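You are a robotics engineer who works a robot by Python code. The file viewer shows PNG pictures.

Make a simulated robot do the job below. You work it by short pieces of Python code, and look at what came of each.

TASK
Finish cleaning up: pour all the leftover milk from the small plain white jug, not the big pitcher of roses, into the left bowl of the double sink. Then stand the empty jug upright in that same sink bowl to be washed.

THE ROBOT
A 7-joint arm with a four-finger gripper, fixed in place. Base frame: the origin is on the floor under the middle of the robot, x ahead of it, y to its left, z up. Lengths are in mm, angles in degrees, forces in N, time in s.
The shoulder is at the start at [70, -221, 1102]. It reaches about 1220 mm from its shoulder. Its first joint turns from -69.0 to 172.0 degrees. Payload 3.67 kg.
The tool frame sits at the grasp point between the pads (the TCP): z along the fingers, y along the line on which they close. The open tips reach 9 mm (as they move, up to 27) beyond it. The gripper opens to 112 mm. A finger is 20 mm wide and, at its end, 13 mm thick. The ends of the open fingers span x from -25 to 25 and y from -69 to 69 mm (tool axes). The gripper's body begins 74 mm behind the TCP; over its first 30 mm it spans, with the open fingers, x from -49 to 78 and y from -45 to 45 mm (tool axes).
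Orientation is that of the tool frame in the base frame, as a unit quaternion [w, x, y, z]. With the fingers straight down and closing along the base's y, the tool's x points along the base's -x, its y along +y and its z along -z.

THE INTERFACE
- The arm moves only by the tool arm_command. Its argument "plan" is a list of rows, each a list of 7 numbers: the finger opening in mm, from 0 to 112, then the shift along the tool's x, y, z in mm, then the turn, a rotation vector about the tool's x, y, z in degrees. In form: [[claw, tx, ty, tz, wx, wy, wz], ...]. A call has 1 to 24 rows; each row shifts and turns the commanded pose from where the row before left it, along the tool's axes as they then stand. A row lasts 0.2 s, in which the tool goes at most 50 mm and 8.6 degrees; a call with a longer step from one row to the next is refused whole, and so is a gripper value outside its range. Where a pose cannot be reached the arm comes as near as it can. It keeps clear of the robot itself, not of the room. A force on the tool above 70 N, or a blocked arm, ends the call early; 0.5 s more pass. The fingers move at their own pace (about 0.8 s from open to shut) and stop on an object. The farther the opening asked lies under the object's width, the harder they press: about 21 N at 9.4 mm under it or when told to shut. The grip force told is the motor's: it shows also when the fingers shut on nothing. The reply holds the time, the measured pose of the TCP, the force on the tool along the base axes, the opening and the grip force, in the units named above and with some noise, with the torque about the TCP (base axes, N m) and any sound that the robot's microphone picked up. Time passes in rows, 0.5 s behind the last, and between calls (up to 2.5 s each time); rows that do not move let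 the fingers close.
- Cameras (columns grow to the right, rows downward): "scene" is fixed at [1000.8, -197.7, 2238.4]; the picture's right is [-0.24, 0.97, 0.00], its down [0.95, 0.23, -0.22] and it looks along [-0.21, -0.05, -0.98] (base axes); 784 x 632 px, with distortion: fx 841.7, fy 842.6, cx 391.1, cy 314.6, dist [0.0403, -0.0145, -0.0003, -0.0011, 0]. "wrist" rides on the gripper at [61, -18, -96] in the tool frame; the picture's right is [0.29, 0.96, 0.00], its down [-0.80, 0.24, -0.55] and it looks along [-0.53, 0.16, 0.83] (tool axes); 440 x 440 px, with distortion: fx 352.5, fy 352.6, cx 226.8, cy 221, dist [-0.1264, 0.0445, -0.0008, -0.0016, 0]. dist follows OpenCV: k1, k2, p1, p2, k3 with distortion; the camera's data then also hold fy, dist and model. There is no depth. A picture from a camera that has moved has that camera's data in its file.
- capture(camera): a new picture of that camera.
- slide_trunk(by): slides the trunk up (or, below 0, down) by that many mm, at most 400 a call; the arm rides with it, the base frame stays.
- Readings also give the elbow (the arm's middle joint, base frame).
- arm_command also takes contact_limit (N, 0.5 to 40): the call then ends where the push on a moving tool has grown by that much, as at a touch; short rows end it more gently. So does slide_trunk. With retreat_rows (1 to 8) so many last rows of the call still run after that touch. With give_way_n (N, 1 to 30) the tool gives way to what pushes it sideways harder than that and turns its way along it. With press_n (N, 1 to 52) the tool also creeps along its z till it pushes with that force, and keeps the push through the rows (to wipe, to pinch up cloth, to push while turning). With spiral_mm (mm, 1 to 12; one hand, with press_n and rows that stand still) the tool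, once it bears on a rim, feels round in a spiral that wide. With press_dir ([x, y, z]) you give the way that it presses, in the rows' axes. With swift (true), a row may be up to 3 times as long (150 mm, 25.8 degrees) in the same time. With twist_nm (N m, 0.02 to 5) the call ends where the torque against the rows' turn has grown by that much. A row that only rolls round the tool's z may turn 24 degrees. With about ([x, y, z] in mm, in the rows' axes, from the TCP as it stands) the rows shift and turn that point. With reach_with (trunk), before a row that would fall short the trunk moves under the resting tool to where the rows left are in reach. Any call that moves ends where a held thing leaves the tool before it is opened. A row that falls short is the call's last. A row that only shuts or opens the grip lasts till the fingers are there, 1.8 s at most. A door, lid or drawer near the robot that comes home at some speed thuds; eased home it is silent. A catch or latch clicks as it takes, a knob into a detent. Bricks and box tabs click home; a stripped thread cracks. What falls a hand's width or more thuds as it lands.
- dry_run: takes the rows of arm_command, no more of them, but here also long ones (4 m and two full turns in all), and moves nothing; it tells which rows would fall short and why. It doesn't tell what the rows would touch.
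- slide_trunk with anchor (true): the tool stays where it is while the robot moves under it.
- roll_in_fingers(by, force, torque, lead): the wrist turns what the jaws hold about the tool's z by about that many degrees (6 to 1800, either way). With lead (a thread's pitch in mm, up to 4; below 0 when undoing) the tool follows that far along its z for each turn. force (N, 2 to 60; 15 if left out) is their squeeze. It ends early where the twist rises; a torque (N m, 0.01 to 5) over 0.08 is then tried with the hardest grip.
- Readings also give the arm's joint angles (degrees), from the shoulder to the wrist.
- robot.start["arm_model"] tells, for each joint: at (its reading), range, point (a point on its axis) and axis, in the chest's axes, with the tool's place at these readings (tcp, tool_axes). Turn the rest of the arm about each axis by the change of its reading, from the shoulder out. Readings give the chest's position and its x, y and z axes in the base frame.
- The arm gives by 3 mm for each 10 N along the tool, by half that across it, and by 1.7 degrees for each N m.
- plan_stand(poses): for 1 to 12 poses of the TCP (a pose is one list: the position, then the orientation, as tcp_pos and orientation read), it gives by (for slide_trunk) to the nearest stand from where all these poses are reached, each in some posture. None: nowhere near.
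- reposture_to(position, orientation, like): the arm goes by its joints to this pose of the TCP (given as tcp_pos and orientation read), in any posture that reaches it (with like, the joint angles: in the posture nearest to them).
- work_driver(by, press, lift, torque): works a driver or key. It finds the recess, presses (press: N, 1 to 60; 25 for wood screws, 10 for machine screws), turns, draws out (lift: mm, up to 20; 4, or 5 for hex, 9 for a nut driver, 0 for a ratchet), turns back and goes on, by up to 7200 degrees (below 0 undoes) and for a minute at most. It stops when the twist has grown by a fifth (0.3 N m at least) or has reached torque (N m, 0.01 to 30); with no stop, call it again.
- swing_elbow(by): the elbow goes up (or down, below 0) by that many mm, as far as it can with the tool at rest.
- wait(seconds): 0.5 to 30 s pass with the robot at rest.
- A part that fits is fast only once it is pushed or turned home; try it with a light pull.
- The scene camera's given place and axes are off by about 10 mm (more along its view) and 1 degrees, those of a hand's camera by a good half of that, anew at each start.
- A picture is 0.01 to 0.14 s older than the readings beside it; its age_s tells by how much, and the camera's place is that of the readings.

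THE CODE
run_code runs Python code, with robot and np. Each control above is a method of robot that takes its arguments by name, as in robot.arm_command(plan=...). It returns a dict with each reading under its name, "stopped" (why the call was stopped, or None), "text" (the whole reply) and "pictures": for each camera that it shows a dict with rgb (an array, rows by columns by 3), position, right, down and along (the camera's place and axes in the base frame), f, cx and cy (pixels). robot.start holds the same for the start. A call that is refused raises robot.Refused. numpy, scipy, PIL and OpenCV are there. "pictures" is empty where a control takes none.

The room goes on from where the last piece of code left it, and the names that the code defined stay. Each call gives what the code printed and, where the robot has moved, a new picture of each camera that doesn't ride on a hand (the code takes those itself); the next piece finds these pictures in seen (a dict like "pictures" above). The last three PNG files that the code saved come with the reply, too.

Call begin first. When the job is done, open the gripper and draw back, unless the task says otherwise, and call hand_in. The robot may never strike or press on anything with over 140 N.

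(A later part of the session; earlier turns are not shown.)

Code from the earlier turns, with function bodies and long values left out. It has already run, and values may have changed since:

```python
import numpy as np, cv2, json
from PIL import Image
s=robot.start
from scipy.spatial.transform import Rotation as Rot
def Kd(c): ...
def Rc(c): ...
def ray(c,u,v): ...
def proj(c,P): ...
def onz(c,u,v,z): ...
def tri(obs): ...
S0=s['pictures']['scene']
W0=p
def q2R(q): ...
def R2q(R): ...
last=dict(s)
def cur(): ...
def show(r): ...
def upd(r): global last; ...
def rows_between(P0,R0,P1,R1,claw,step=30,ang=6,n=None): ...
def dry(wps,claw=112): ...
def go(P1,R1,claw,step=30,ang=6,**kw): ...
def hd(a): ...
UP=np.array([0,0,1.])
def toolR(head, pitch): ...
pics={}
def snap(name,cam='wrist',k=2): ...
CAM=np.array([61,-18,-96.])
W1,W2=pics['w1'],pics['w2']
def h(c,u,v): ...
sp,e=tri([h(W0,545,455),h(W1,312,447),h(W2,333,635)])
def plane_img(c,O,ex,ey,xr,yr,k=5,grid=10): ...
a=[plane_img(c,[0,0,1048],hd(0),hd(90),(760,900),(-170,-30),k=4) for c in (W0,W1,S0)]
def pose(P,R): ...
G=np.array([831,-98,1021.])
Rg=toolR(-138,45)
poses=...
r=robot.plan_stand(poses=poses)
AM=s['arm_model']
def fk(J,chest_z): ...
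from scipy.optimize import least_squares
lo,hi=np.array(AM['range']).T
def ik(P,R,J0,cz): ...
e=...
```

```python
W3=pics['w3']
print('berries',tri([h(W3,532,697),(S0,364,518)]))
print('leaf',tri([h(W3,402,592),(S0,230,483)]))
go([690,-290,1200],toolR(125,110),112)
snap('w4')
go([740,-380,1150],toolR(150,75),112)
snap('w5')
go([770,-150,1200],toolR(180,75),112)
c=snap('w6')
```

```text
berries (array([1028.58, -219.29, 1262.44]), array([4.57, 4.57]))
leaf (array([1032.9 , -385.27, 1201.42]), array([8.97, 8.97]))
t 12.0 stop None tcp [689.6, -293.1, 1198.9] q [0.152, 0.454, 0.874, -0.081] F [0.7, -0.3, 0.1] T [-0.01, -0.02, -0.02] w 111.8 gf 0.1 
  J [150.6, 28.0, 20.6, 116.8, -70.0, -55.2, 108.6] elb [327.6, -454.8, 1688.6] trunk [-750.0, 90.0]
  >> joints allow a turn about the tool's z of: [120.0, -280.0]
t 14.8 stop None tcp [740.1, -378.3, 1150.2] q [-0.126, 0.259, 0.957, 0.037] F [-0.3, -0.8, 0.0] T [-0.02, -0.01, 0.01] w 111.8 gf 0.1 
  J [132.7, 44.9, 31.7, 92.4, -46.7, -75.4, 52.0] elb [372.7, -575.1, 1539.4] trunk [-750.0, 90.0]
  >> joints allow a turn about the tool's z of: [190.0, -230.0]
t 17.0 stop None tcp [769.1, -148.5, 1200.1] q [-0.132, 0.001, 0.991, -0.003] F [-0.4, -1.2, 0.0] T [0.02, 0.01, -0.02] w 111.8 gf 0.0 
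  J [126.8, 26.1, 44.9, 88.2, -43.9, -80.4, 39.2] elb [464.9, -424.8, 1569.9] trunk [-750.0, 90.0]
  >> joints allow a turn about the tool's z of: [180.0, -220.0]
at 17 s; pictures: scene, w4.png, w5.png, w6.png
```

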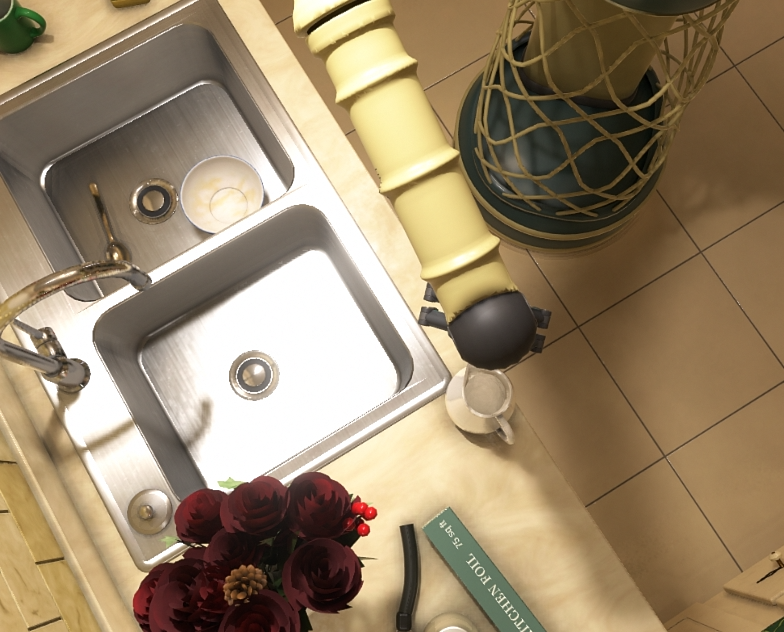

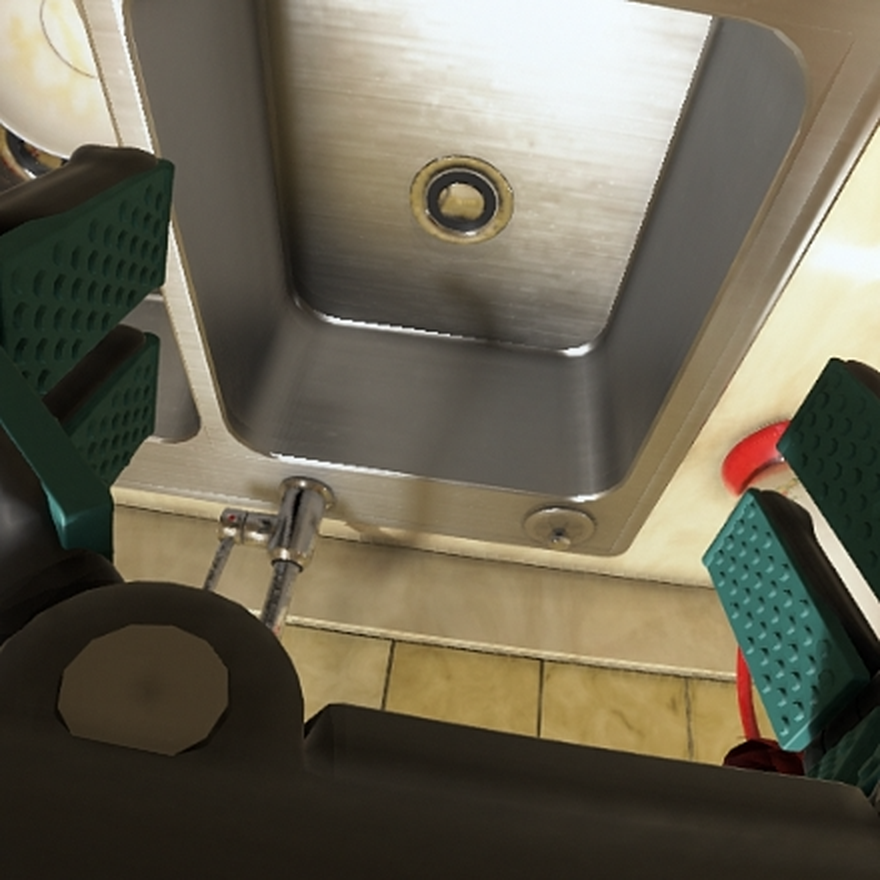

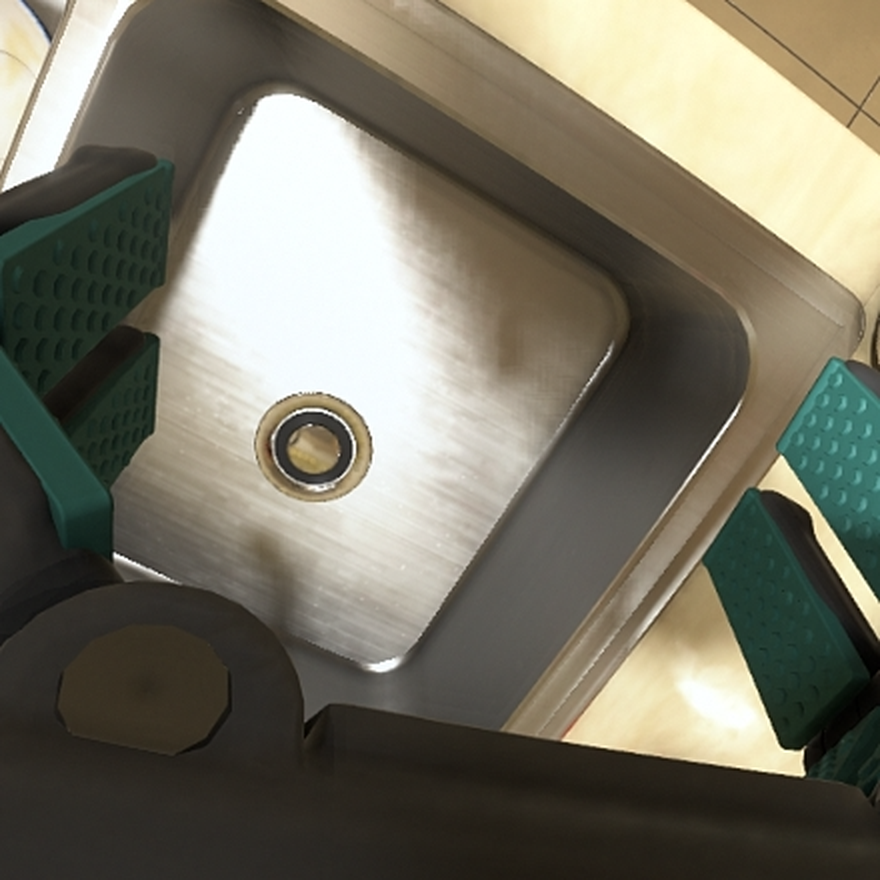

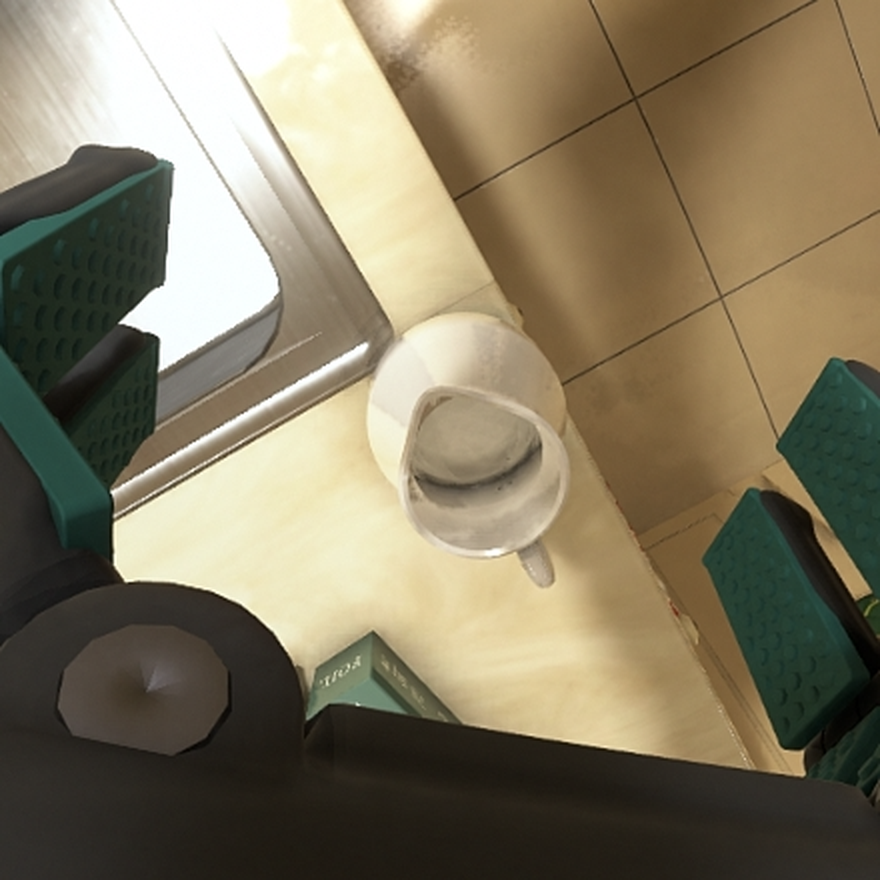

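```python
R7=toolR(-138,62); P7=np.array([828,-98,1240.])-R7@CAM; print(P7)
go(P7,R7,112)
c=snap('w7')
P8=np.array([840,-90,1120.]);R8=toolR(-138,45)
go(P8,R8,112)
c=snap('w8')
```

```text
[ 822.49  -78.74 1126.6 ]
t 19.2 stop None tcp [824.0, -80.3, 1128.2] q [-0.224, -0.346, 0.907, -0.088] F [0.0, -0.1, -0.3] T [0.04, -0.05, 0.0] w 111.8 gf 0.0 
  J [114.1, 11.2, 48.2, 71.2, -52.4, -94.8, 1.2] elb [548.5, -296.6, 1491.8] trunk [-750.0, 90.0]
  >> joints allow a turn about the tool's z of: [200.0, -180.0]
t 20.9 stop None tcp [838.6, -88.6, 1120.7] q [-0.357, -0.335, 0.861, -0.137] F [-0.4, -1.0, 0.5] T [0.0, 0.02, 0.01] w 111.8 gf 0.1 
  J [109.7, 1.6, 39.0, 56.4, -47.5, -109.9, -8.2] elb [569.6, -209.6, 1452.5] trunk [-750.0, 90.0]
  >> joints allow a turn about the tool's z of: [200.0, -160.0]
at 21 s; pictures: scene, w7.png, w8.png
```

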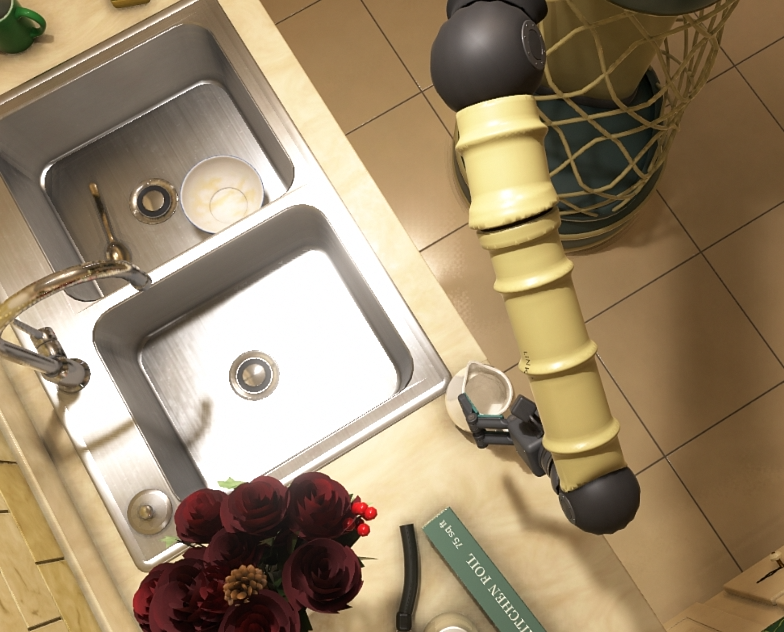

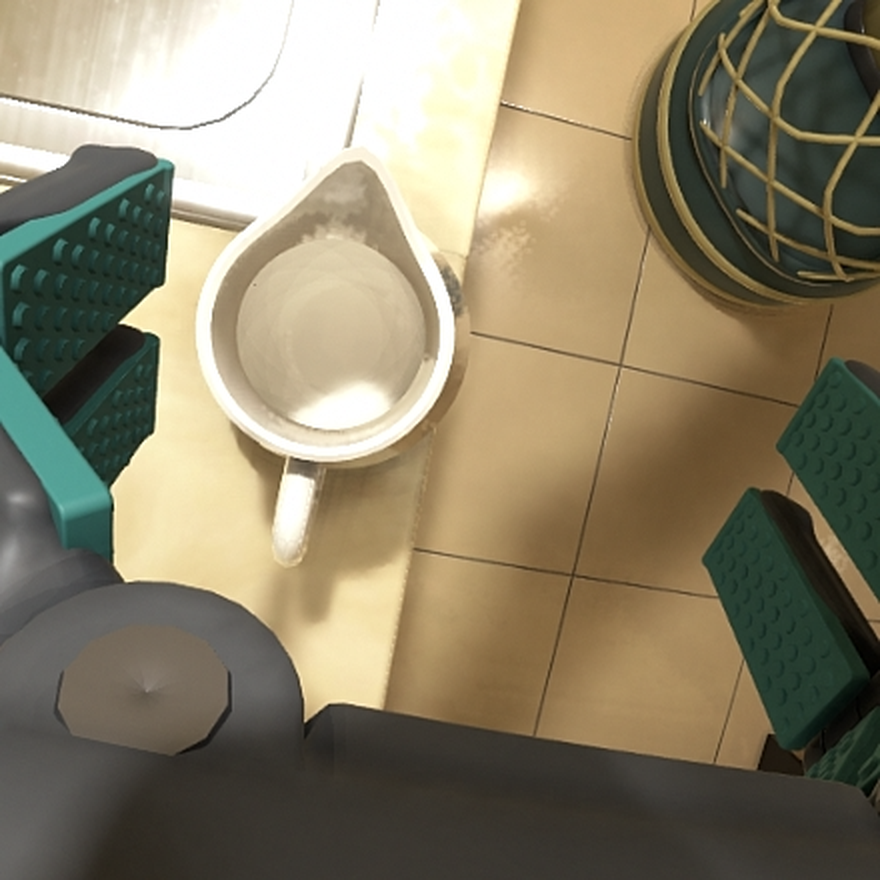

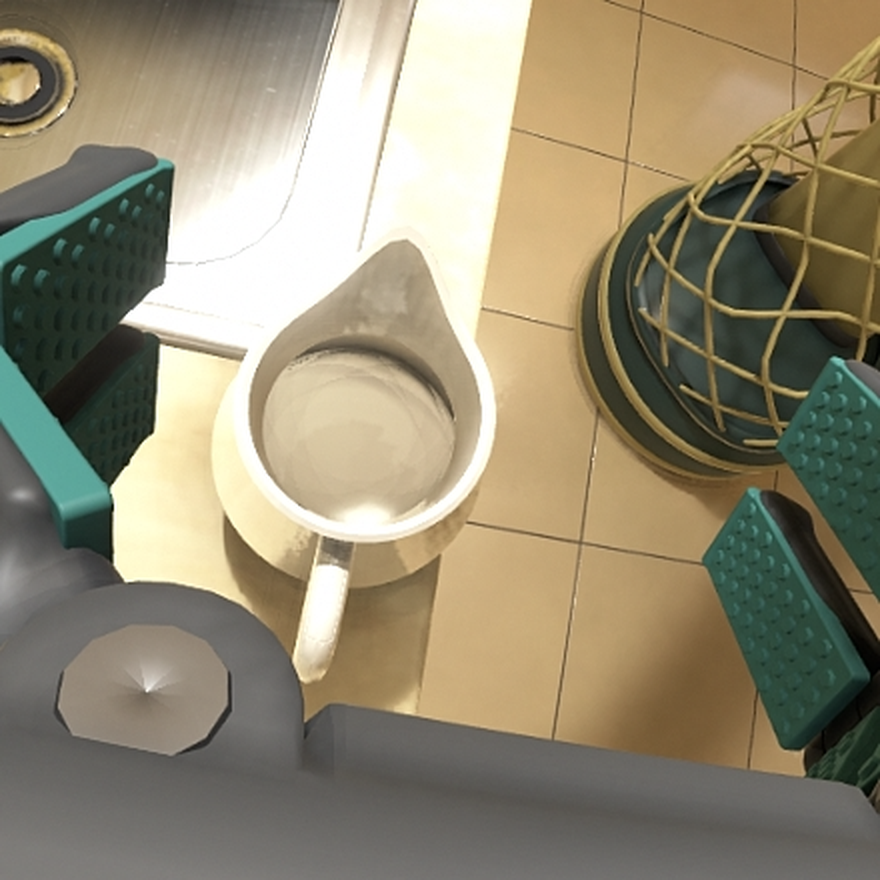

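```python
pics['w0']=W0; pics['s0']=S0
for n,pts in {'w0':[(800,177)],'w5':[(863,107)],'w6':[(636,97),(722,297)],'w7':[(620,366),(574,575)],'w8':[(641,12),(626,161),(582,543)],'s0':[(1157,654),(1330,915),(1404,504),(846,185),(1470,131)]}.items():
    for u,v in pts: print(n,u,v,onz(pics[n],u/2-.25,v/2-.25,0).round(0))
```

```text
w0 800 177 [723. 467.   0.]
w5 863 107 [732. 480.   0.]
w6 636 97 [439. 182.   0.]
w6 722 297 [724. 469.   0.]
w7 620 366 [439. 170.   0.]
w7 574 575 [720. 455.   0.]
w8 641 12 [-430. -694.    0.]
w8 626 161 [-141. -405.    0.]
w8 582 543 [434. 172.   0.]
s0 1157 654 [431. 184.   0.]
s0 1330 915 [719. 470.   0.]
s0 1404 504 [142. 472.   0.]
s0 846 185 [-139. -385.    0.]
s0 1470 131 [-434.  471.    0.]
at 21 s; pictures: none, as the robot has not moved
```

```python
obs={
'spout':{'w0':(545,455),'w1':(312,447),'w2':(333,635),'w3':(434,207),'w6':(440,386),'w7':(360,151),'w8':(408,232),'s0':(2*(410+368/6),2*(330+185/6))},
'drain':{'w3':(306,98),'w4':(462,199),'w5':(313,447),'s0':(508,750)},
'foilb':{'w0':(457,567),'w1':(553,455),'w2':(675,457),'w3':(698,190),'w6':(373,631)},
'foilt':{'w0':(457,612),'w1':(548,506),'w2':(677,540),'w3':(689,250),'w6':(370,681),'s0':(897,1014)},
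'seam':{'w0':(594,281),'w1':(367,202),'w2':(398,246),'w6':(497,281)},
'seamb':{'w1':(377,168),'w2':(420,154)},
'plug':{'w2':(376,529),'w3':(410,373),'w4':(561,541),'s0':(290,1022)},
'fA':{'w0':(800,177),'w5':(863,107),'w6':(722,297),'w7':(574,575),'s0':(1330,915)},
'fB':{'w6':(636,97),'w7':(620,366),'w8':(582,543),'s0':(1157,654)},
'fC':{'w8':(626,161),'s0':(846,185)},
}
names=list(obs)
def corr(c,d):
    R=Rc(c); u,_,vt=np.linalg.svd(R); R=u@vt
    R2=R@Rot.from_rotvec(np.radians(d[3:])).as_matrix()
    o=dict(c); o['position']=np.array(c['position'])+R@d[:3]; o['right'],o['down'],o['along']=R2.T; return o
X0=np.array([tri([h(pics[n],*uv) for n,uv in obs[k].items()])[0] for k in names])
wn=[n for n in pics if n[0]=='w']
def res(x):
    dw,ds=x[:6],x[6:12]; X=x[12:].reshape(-1,3); out=[]
    cc={n:corr(pics[n],ds if n[0]=='s' else dw) for n in pics}
    for k,P in zip(names,X):
        for n,uv in obs[k].items(): out+=list((proj(cc[n],P)[0]-(np.array(uv)/2-.25))/1.0)
        if k in('fA','fB','fC'): out.append(P[2]/1.)
    out+=list(dw/np.array([5,5,5,.6,.6,.6]))+list(ds/np.array([10,10,20,1,1,1]))
    return np.array(out)
sol=least_squares(res,np.r_[np.zeros(12),X0.ravel()],loss='soft_l1')
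DW,DS=sol.x[:6],sol.x[6:12]; print(DW,DS,np.sqrt(np.mean(sol.fun**2)),np.abs(sol.fun).max())
for k,P in zip(names,sol.x[12:].reshape(-1,3)): print(k,P)
def C(n): return corr(pics[n],DS if n[0]=='s' else DW)
a=[plane_img(C(n),[0,0,1037],hd(0),hd(90),(770,900),(-160,-30),k=4) for n in ('w0','w1','w6','w7','w8','s0')]
Image.fromarray(np.vstack([np.hstack(a[:3]),np.hstack(a[3:])])).save('top.png')
Image.fromarray(plane_img(C('w2'),[831,-98,0],hd(-137),UP,(-90,90),(890,1080))).save('side.png')
```

```text
[-2.13  1.62 -0.84 -0.51 -0.96  0.45] [-3.56  0.83  3.85 -0.61 -0.44  0.21] 1.1633167095880164 6.811081517525793
spout [ 801.91 -143.57 1054.62]
drain [ 863.92 -500.81  740.38]
foilb [1004.87 -124.87  916.06]
foilt [1003.47 -125.21  967.19]
seam [ 767.3  -110.27  910.25]
seamb [ 771.03 -116.48  860.62]
plug [1118.19 -562.98  936.94]
fA [749.79 451.78   0.01]
fB [463.98 168.13  -0.02]
fC [-102.21 -397.69    0.01]
at 21 s; pictures: top.png, side.png
```

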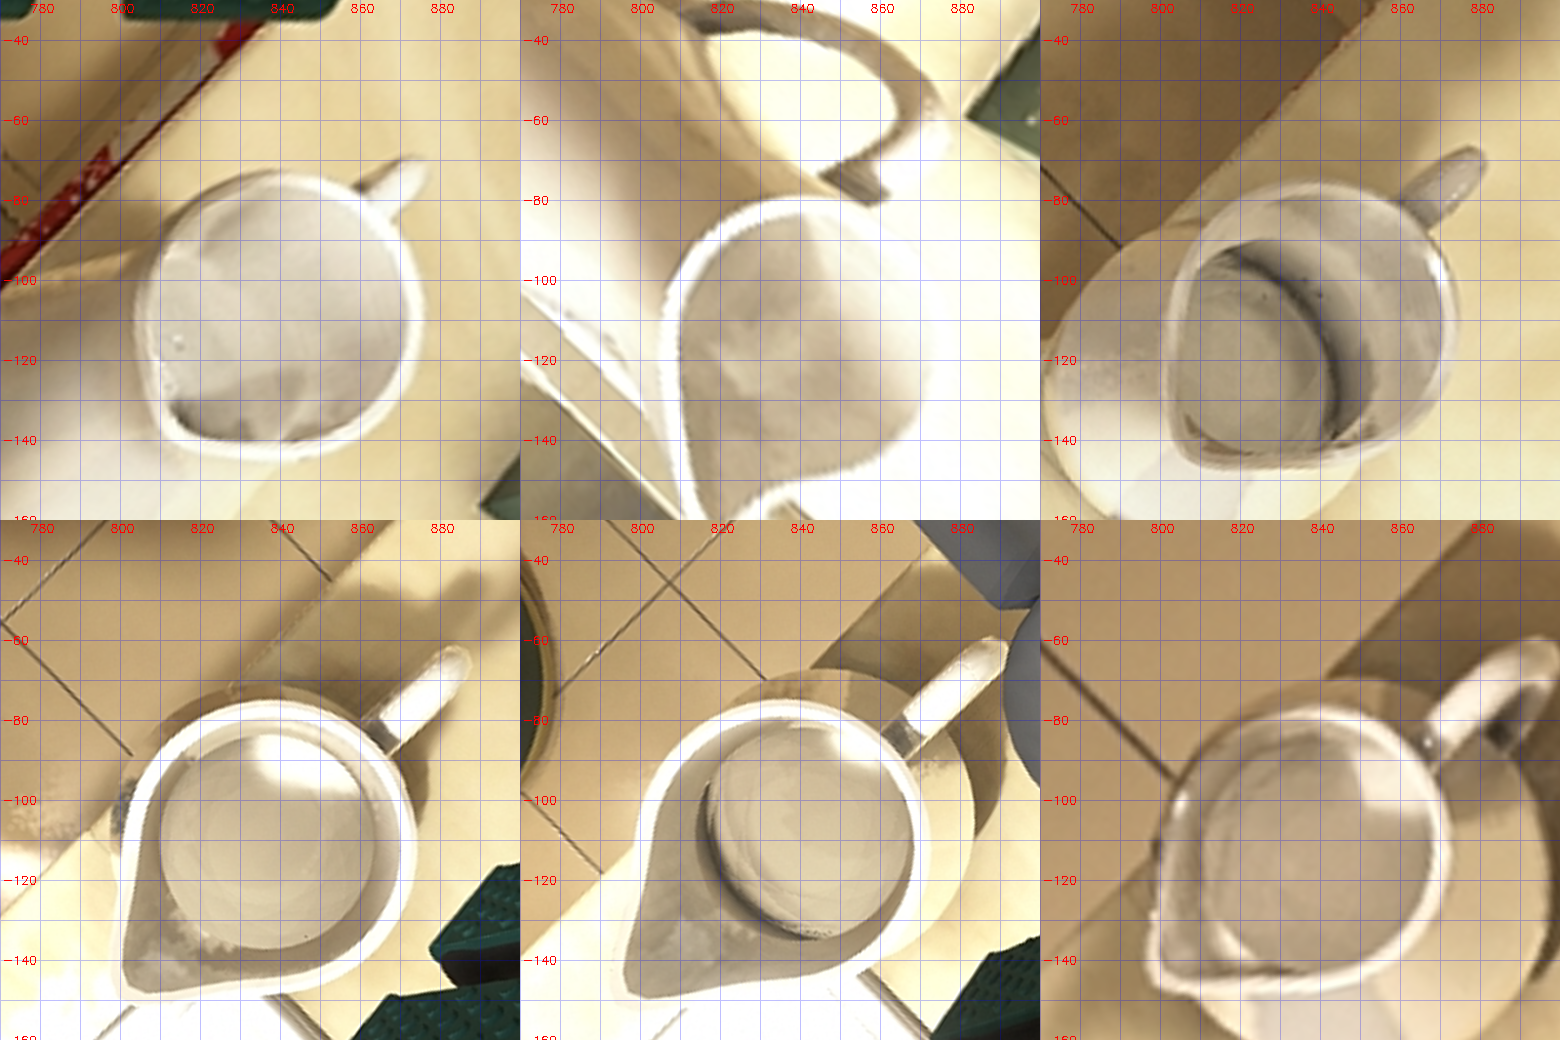

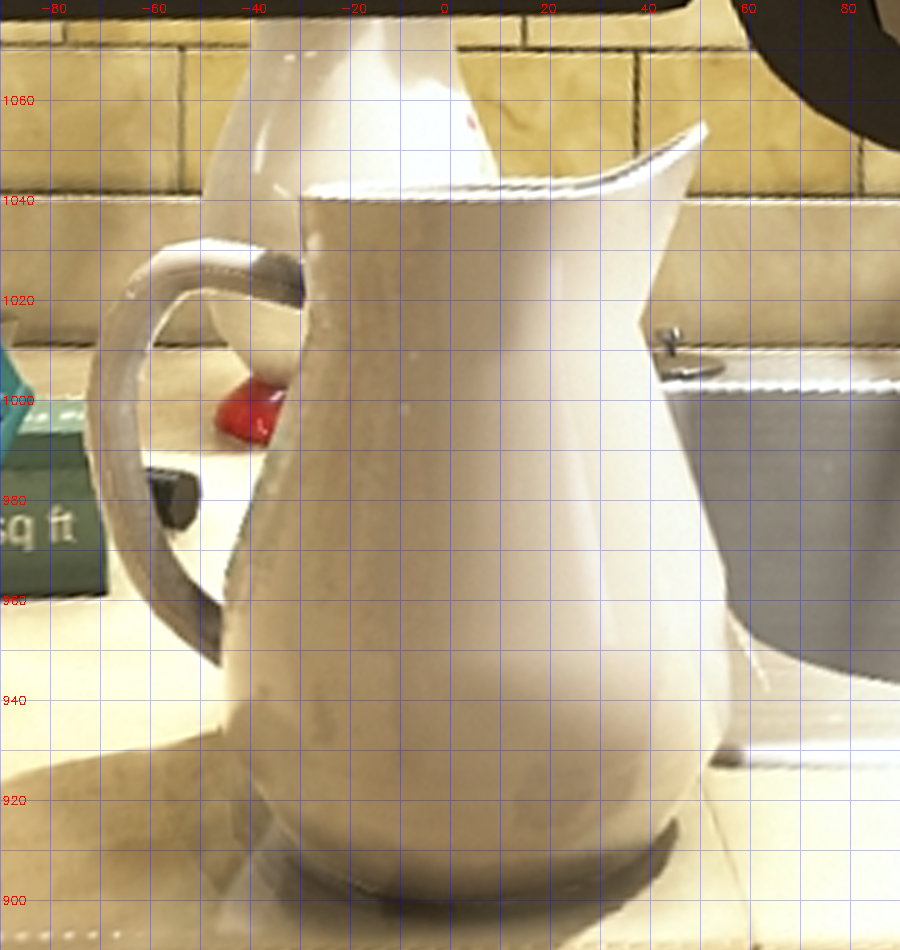

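```python
JC=np.array([837.3,-111,0])
Image.fromarray(plane_img(C('w2'),JC,hd(-137),UP,(-90,70),(900,1070),k=6,grid=5)).save('side.png')
a=plane_img(C('s0'),[0,0,918],hd(0),hd(90),(500,1200),(-800,-50),k=1.2,grid=50)
b=plane_img(C('w5'),[0,0,740],hd(0),hd(90),(500,1200),(-800,-50),k=1.2,grid=50)
Image.fromarray(np.hstack([a,b])).save('top.png')
for uv in [(145,283),(137,275),(100,270),(50,285),(70,375)]:
    print(uv,[onz(C('s0'),*uv,z).round(0).tolist() for z in (1050,1150,1250)])
print('berries',tri([h(C('w3'),532,697),(C('s0'),364,518)]))
print('leaf',tri([h(C('w3'),402,592),(C('s0'),230,483)]))
```

```text
(145, 283) [[801.0, -627.0, 1050.0], [818.0, -591.0, 1150.0], [835.0, -555.0, 1250.0]]
(137, 275) [[793.0, -642.0, 1050.0], [810.0, -604.0, 1150.0], [828.0, -567.0, 1250.0]]
(100, 270) [[798.0, -696.0, 1050.0], [815.0, -654.0, 1150.0], [832.0, -612.0, 1250.0]]
(50, 285) [[836.0, -758.0, 1050.0], [850.0, -711.0, 1150.0], [864.0, -664.0, 1250.0]]
(70, 375) [[954.0, -690.0, 1050.0], [958.0, -648.0, 1150.0], [962.0, -607.0, 1250.0]]
berries (array([1037.52, -232.07, 1271.37]), array([0.99, 0.99]))
leaf (array([1039.38, -398.16, 1209.13]), array([0.43, 0.43]))
at 21 s; pictures: side.png, top.png
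```

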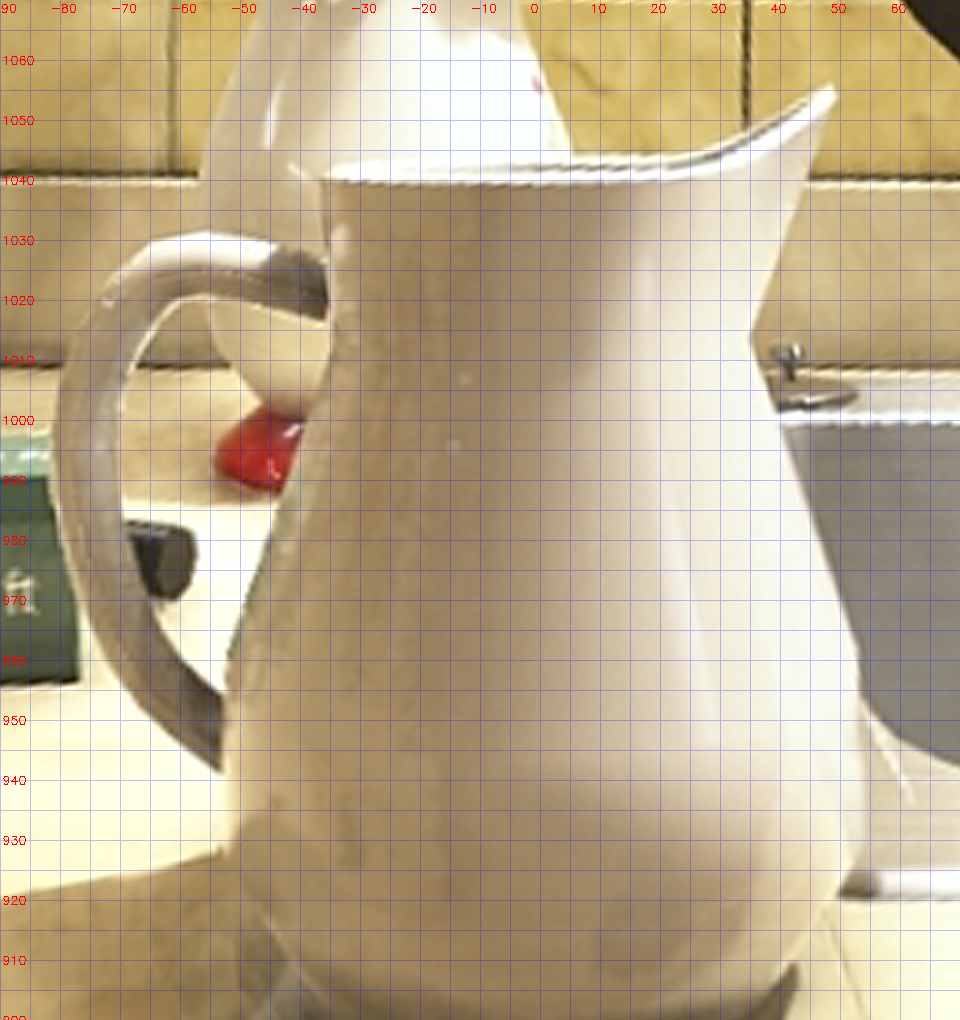

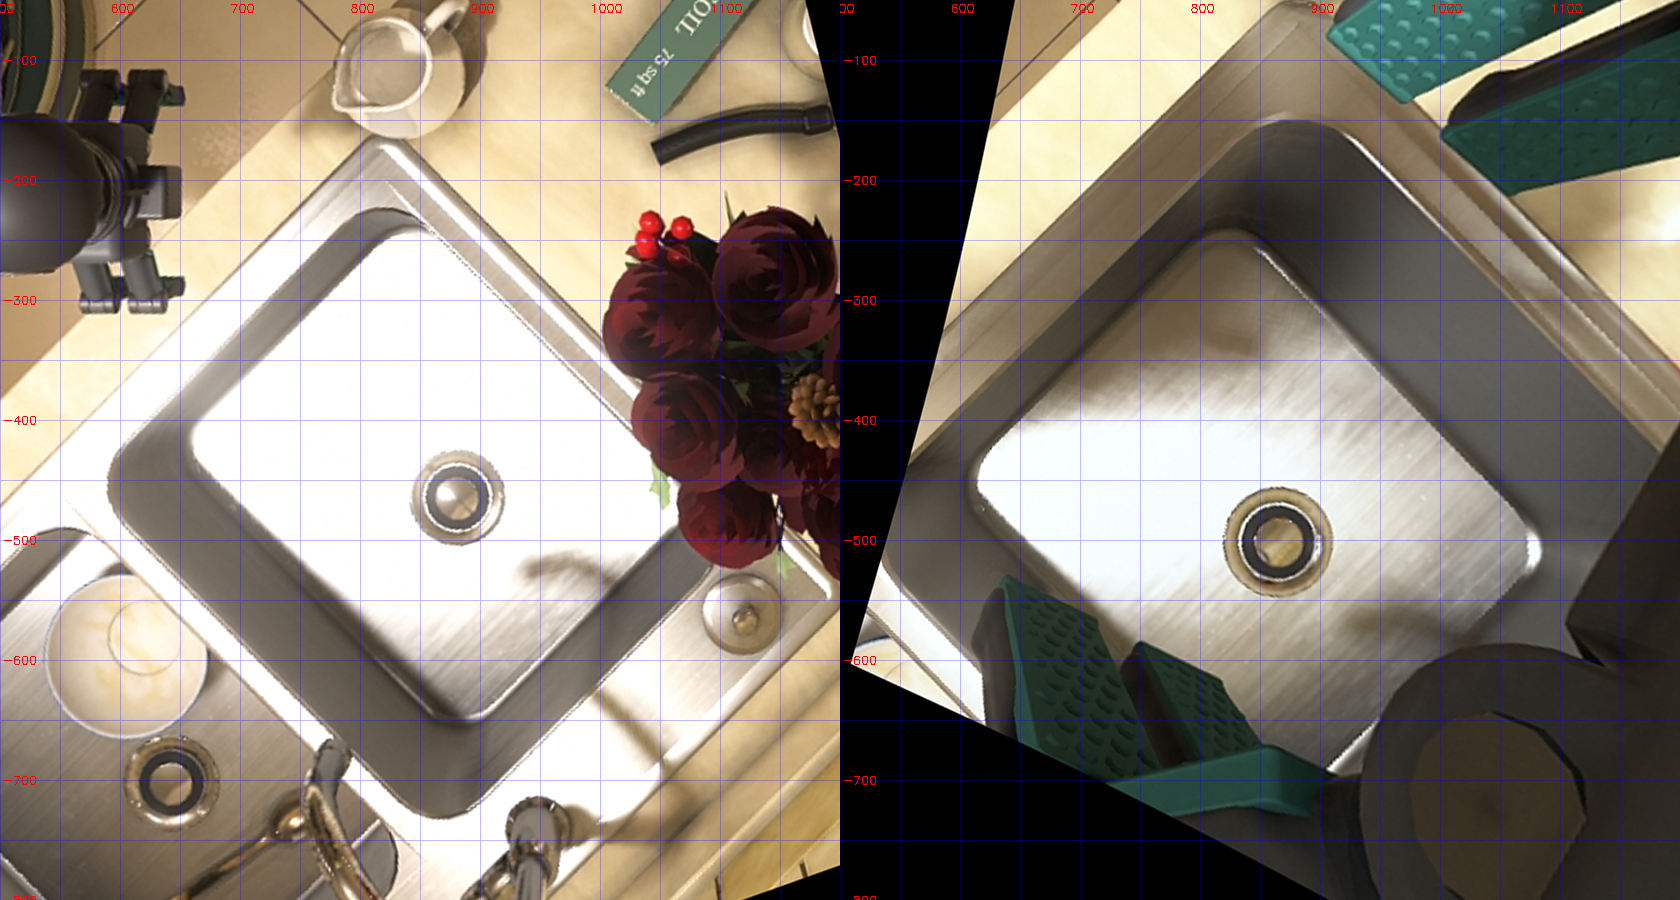

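```python
P,R=cur(); c=C('w8')
ct=dict(c); ct['position']=R.T@(c['position']-P)
for k in ('right','down','along'): ct[k]=R.T@c[k]
print(ct['position'],ct['along'])
def ony(c,u,v,y):
    o,r=ray(c,u/2-.25,v/2-.25); return o+r*(y-o[1])/r[1]
for uv in [(835,360),(778,445),(752,490),(704,560),(866,680),(785,748)]: print(uv,ony(ct,*uv,56))
for uv in [(172,162),(165,283),(158,337),(155,432),(2,262),(30,400)]: print(uv,ony(ct,*uv,-56))
r=upd(robot.arm_command(plan=[[72,0,0,0,0,0,0]]*4))
c=snap('w9')
```

```text
[ 59.02 -18.54 -96.18] [-0.54  0.15  0.83]
(835, 360) [26.01 56.    5.81]
(778, 445) [ 7.49 56.    6.7 ]
(752, 490) [-2.63 56.    5.99]
(704, 560) [-21.78  56.     6.6 ]
(866, 680) [ -0.34  56.   -38.91]
(785, 748) [-19.81  56.   -37.15]
(172, 162) [ 23.79 -56.    17.24]
(165, 283) [  2.29 -56.    18.28]
(158, 337) [ -7.54 -56.    16.35]
(155, 432) [-29.57 -56.    17.49]
(2, 262) [ 25.12 -56.   -31.86]
(30, 400) [  6.29 -56.   -28.11]
t 23.1 stop None tcp [837.9, -91.0, 1119.8] q [-0.357, -0.335, 0.861, -0.137] F [0.2, 0.3, 0.4] T [0.01, -0.02, 0.01] w 71.8 gf 0.0 
  J [109.8, 1.8, 38.9, 56.6, -47.5, -109.8, -8.3] elb [569.0, -214.3, 1456.7] trunk [-750.0, 90.0]
  >> mean force: [-0.17, -0.14, 0.14]
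  >> joints allow a turn about the tool's z of: [200.0, -160.0]
at 23 s; pictures: scene, w9.png
```

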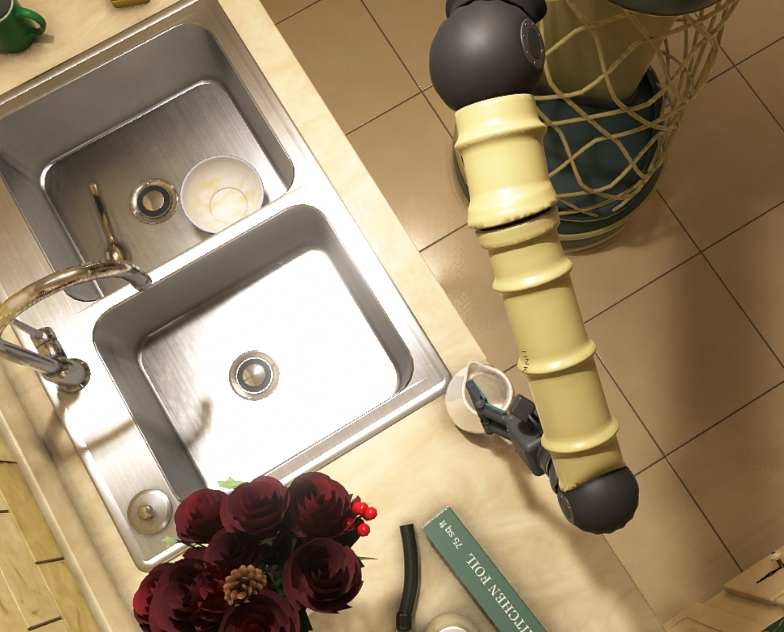

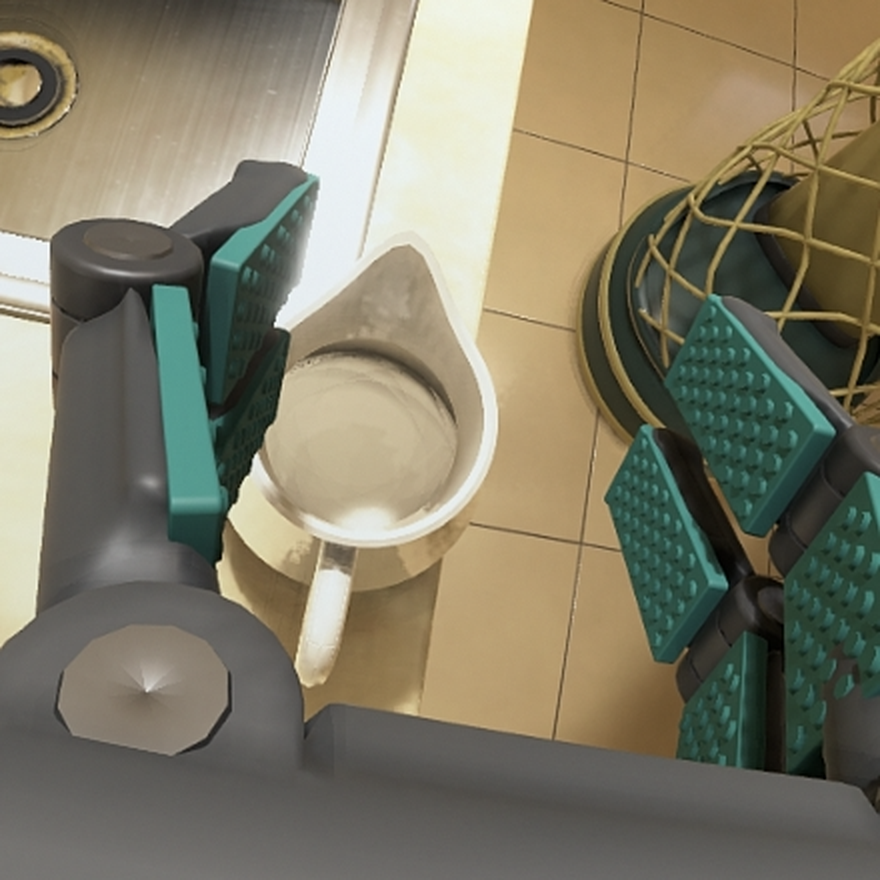

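```python
def toolcam(c,P,R):
    ct=dict(c); ct['position']=R.T@(c['position']-P)
    for k in ('right','down','along'): ct[k]=R.T@c[k]
    return ct
CT0=toolcam(pics['w9'],*cur()); print(CT0['position'],CT0['right'],CT0['down'],CT0['along'])
# (u,v,x,side,zindex,opening)
padobs=[(835,360,25,1,0,112),(778,445,5,1,0,112),(752,490,-5,1,0,112),(704,560,-25,1,0,112),(866,680,-5,1,1,112),(785,748,-25,1,1,112),
(172,162,25,-1,0,112),(165,283,5,-1,0,112),(158,337,-5,-1,0,112),(155,432,-25,-1,0,112),
(712,297,25,1,2,72),(665,381,5,1,2,72),(642,426,-5,1,2,72),(605,498,-25,1,2,72),(812,431,25,1,3,72),(746,529,5,1,3,72),(712,586,-5,1,3,72),(657,658,-25,1,3,72),
(319,179,25,-1,2,72),(240,268,25,-1,3,72),(224,398,5,-1,3,72),(290,332,-5,-1,2,72)]
def res2(x):
    out=list(res(x[:-6])); zs=x[-6:-2]; dy=x[-2]; hw=x[-1]
    ct=corr(CT0,x[:6])
    for u,v,px,sd,zi,op in padobs:
        xx=np.sign(px)*(15+(hw if abs(px)>10 else -hw))
        out+=list((proj(ct,[xx,sd*(op/2+dy),zs[zi]])[0]-(np.array([u,v])/2-.25))/2.)
    out+=[(zs[0]-9)/1.,dy/1.,(hw-10)/.5]
    return np.array(out)
sol2=least_squares(res2,np.r_[sol.x,9,-36,22,-22,0,10],loss='soft_l1')
DW,DS=sol2.x[:6],sol2.x[6:12]; print(DW,DS,sol2.x[-6:],np.sqrt(np.mean(sol2.fun**2)),np.abs(sol2.fun).max())
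print(corr(CT0,DW)['position'])
for k,P in zip(names,sol2.x[12:-6].reshape(-1,3)): print(k,P)
a=[plane_img(C(n),[0,0,1042],hd(0),hd(90),(770,900),(-160,-30),k=4) for n in ('w0','w1','w6','w7','w8','s0')]
Image.fromarray(np.vstack([np.hstack(a[:3]),np.hstack(a[3:])])).save('top.png')
Image.fromarray(plane_img(C('w2'),JC,hd(-137),UP,(-90,70),(900,1070),k=6,grid=5)).save('side.png')
```

```text
[ 60.51 -16.27 -96.38] [ 0.29  0.96 -0.  ] [-0.8   0.24 -0.55] [-0.53  0.16  0.83]
[-6.16  0.78 -0.29 -0.38 -0.58  0.29] [-9.85  5.7   5.06 -0.39 -0.24 -0.04] [ 10.12 -35.48  24.3  -20.88   1.02   9.57] 1.2088280006688656 6.569124060227011
[ 58.26 -22.02 -97.06]
spout [ 801.92 -145.94 1052.84]
drain [ 863.21 -501.25  737.89]
foilb [1003.79 -125.39  913.93]
foilt [1002.92 -126.09  964.73]
seam [ 765.9  -112.26  909.08]
seamb [ 768.63 -117.32  860.5 ]
plug [1119.11 -563.    933.76]
fA [742.56 453.74   0.06]
fB [457.45 168.28  -0.01]
fC [-108.57 -399.92    0.04]
at 23 s; pictures: top.png, side.png
```

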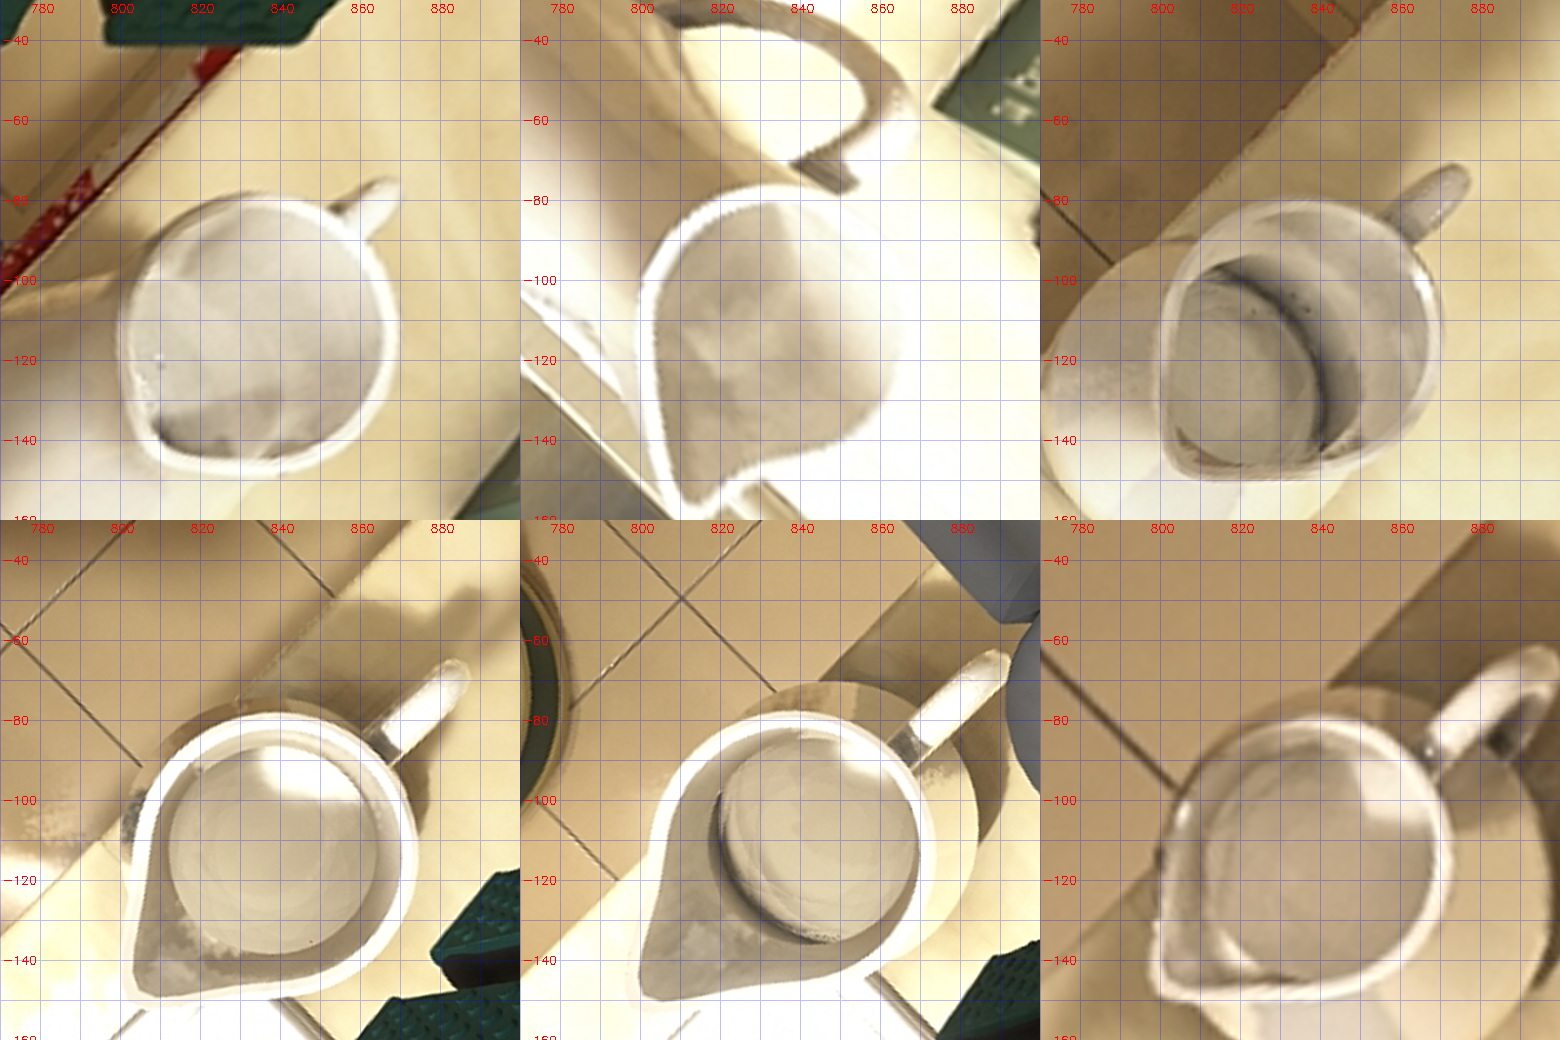

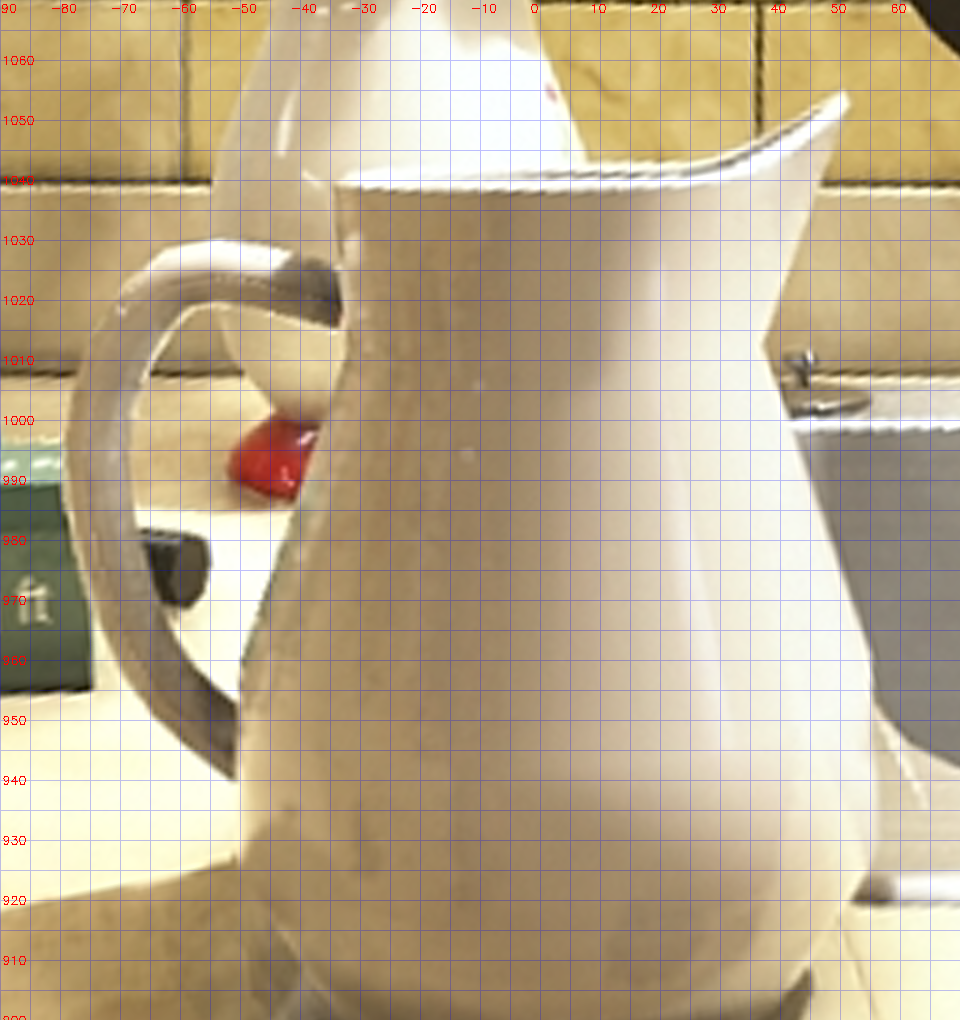

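```python
upd(robot.arm_command(plan=[[100,0,0,0,0,0,0]]*3))
upd(robot.slide_trunk(by=50,anchor=True))
JC=np.array([837.5,-112.7,0]); HEAD=-137.
Rg=toolR(HEAD,40); G=JC+[0,0,1040]
dry([(G+[0,0,50],Rg),(G,Rg)],100)
dry([(G+[0,0,50],Rg),(G+[0,0,80],Rg),([790,-400,1120],toolR(-150,40))],100)
```

```text
t 24.0 stop None tcp [839.1, -88.9, 1119.4] q [-0.357, -0.335, 0.861, -0.137] F [0.3, 0.1, -0.5] T [-0.03, 0.0, 0.0] w 99.8 gf 0.1 
  J [109.8, 1.7, 38.9, 56.5, -47.5, -109.8, -8.3] elb [567.6, -213.2, 1452.1] trunk [-750.0, 90.0]
  >> mean force: [0.09, 0.22, -0.05]
  >> joints allow a turn about the tool's z of: [200.0, -160.0]
t 25.5 stop None tcp [839.4, -88.6, 1119.1] q [-0.357, -0.335, 0.861, -0.137] F [-0.2, 0.3, -0.3] T [0.0, 0.02, 0.01] w 99.8 gf 0.0 
  J [106.6, 1.2, 38.2, 55.7, -48.2, -107.2, -7.8] elb [575.7, -210.4, 1470.6] trunk [-800.0, 40.0]
every row is in reach
every row is in reach
at 25 s; pictures: scene
```

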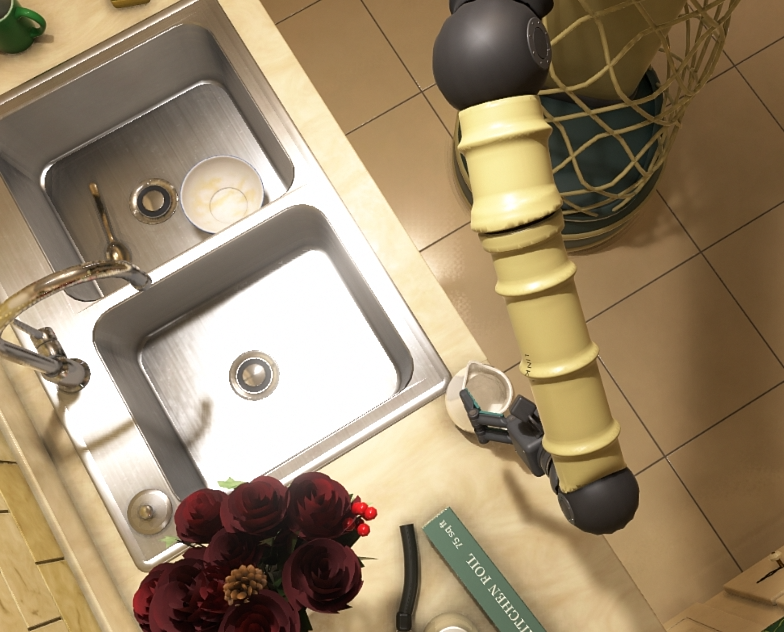

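```python
go(G+[0,0,55],Rg,100,step=12,ang=3)
r=upd(robot.wait(seconds=2)); F0=np.array(r['force']);T0=np.array(r['ft_torque'])
snap('w10')
def overlay(n,name,polys,k=2):
    c=C(n); im=np.array(Image.fromarray(c['rgb']).resize((c['rgb'].shape[1]*k,c['rgb'].shape[0]*k),Image.LANCZOS))
    for pl in polys:
        for u,v in proj(c,pl): cv2.circle(im,(int(round((u+.5)*k-.5)),int(round((v+.5)*k-.5))),1,(255,0,0),-1)
    Image.fromarray(im).save(name+'.png')
def circ(Cn,r,R=np.eye(3),n=60): return np.array([Cn+R@(hd(a)*r) for a in np.linspace(0,360,n,endpoint=False)])
overlay('w10','w10',[circ(G,35.5),[G+hd(HEAD)*49+UP*13],[G-hd(HEAD)*t-UP*10 for t in range(36,62,3)]])
Image.fromarray(plane_img(C('w10'),G,hd(HEAD-90),hd(HEAD),(-70,70),(-90,70),k=5,grid=5)).save('top.png')
```

```text
t 26.4 stop None tcp [837.0, -114.2, 1095.3] q [-0.393, -0.329, 0.845, -0.153] F [0.1, 0.7, 0.4] T [-0.01, 0.01, 0.02] w 99.8 gf 0.1 
  J [105.4, -1.4, 30.3, 53.5, -44.7, -107.9, -12.0] elb [580.1, -186.9, 1459.5] trunk [-800.0, 40.0]
  >> joints allow a turn about the tool's z of: [200.0, -160.0]
t 28.4 stop None tcp [836.9, -114.3, 1095.7] q [-0.392, -0.331, 0.845, -0.154] F [0.3, 0.2, -0.1] T [-0.01, 0.01, 0.02] w 99.8 gf 0.2 
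  J [105.5, -1.4, 30.3, 53.6, -44.7, -107.9, -12.0] elb [580.1, -186.9, 1459.5] trunk [-800.0, 40.0]
  >> mean force: [-0.14, 0.15, 0.05]
at 28 s; pictures: scene, w10.png, top.png
```

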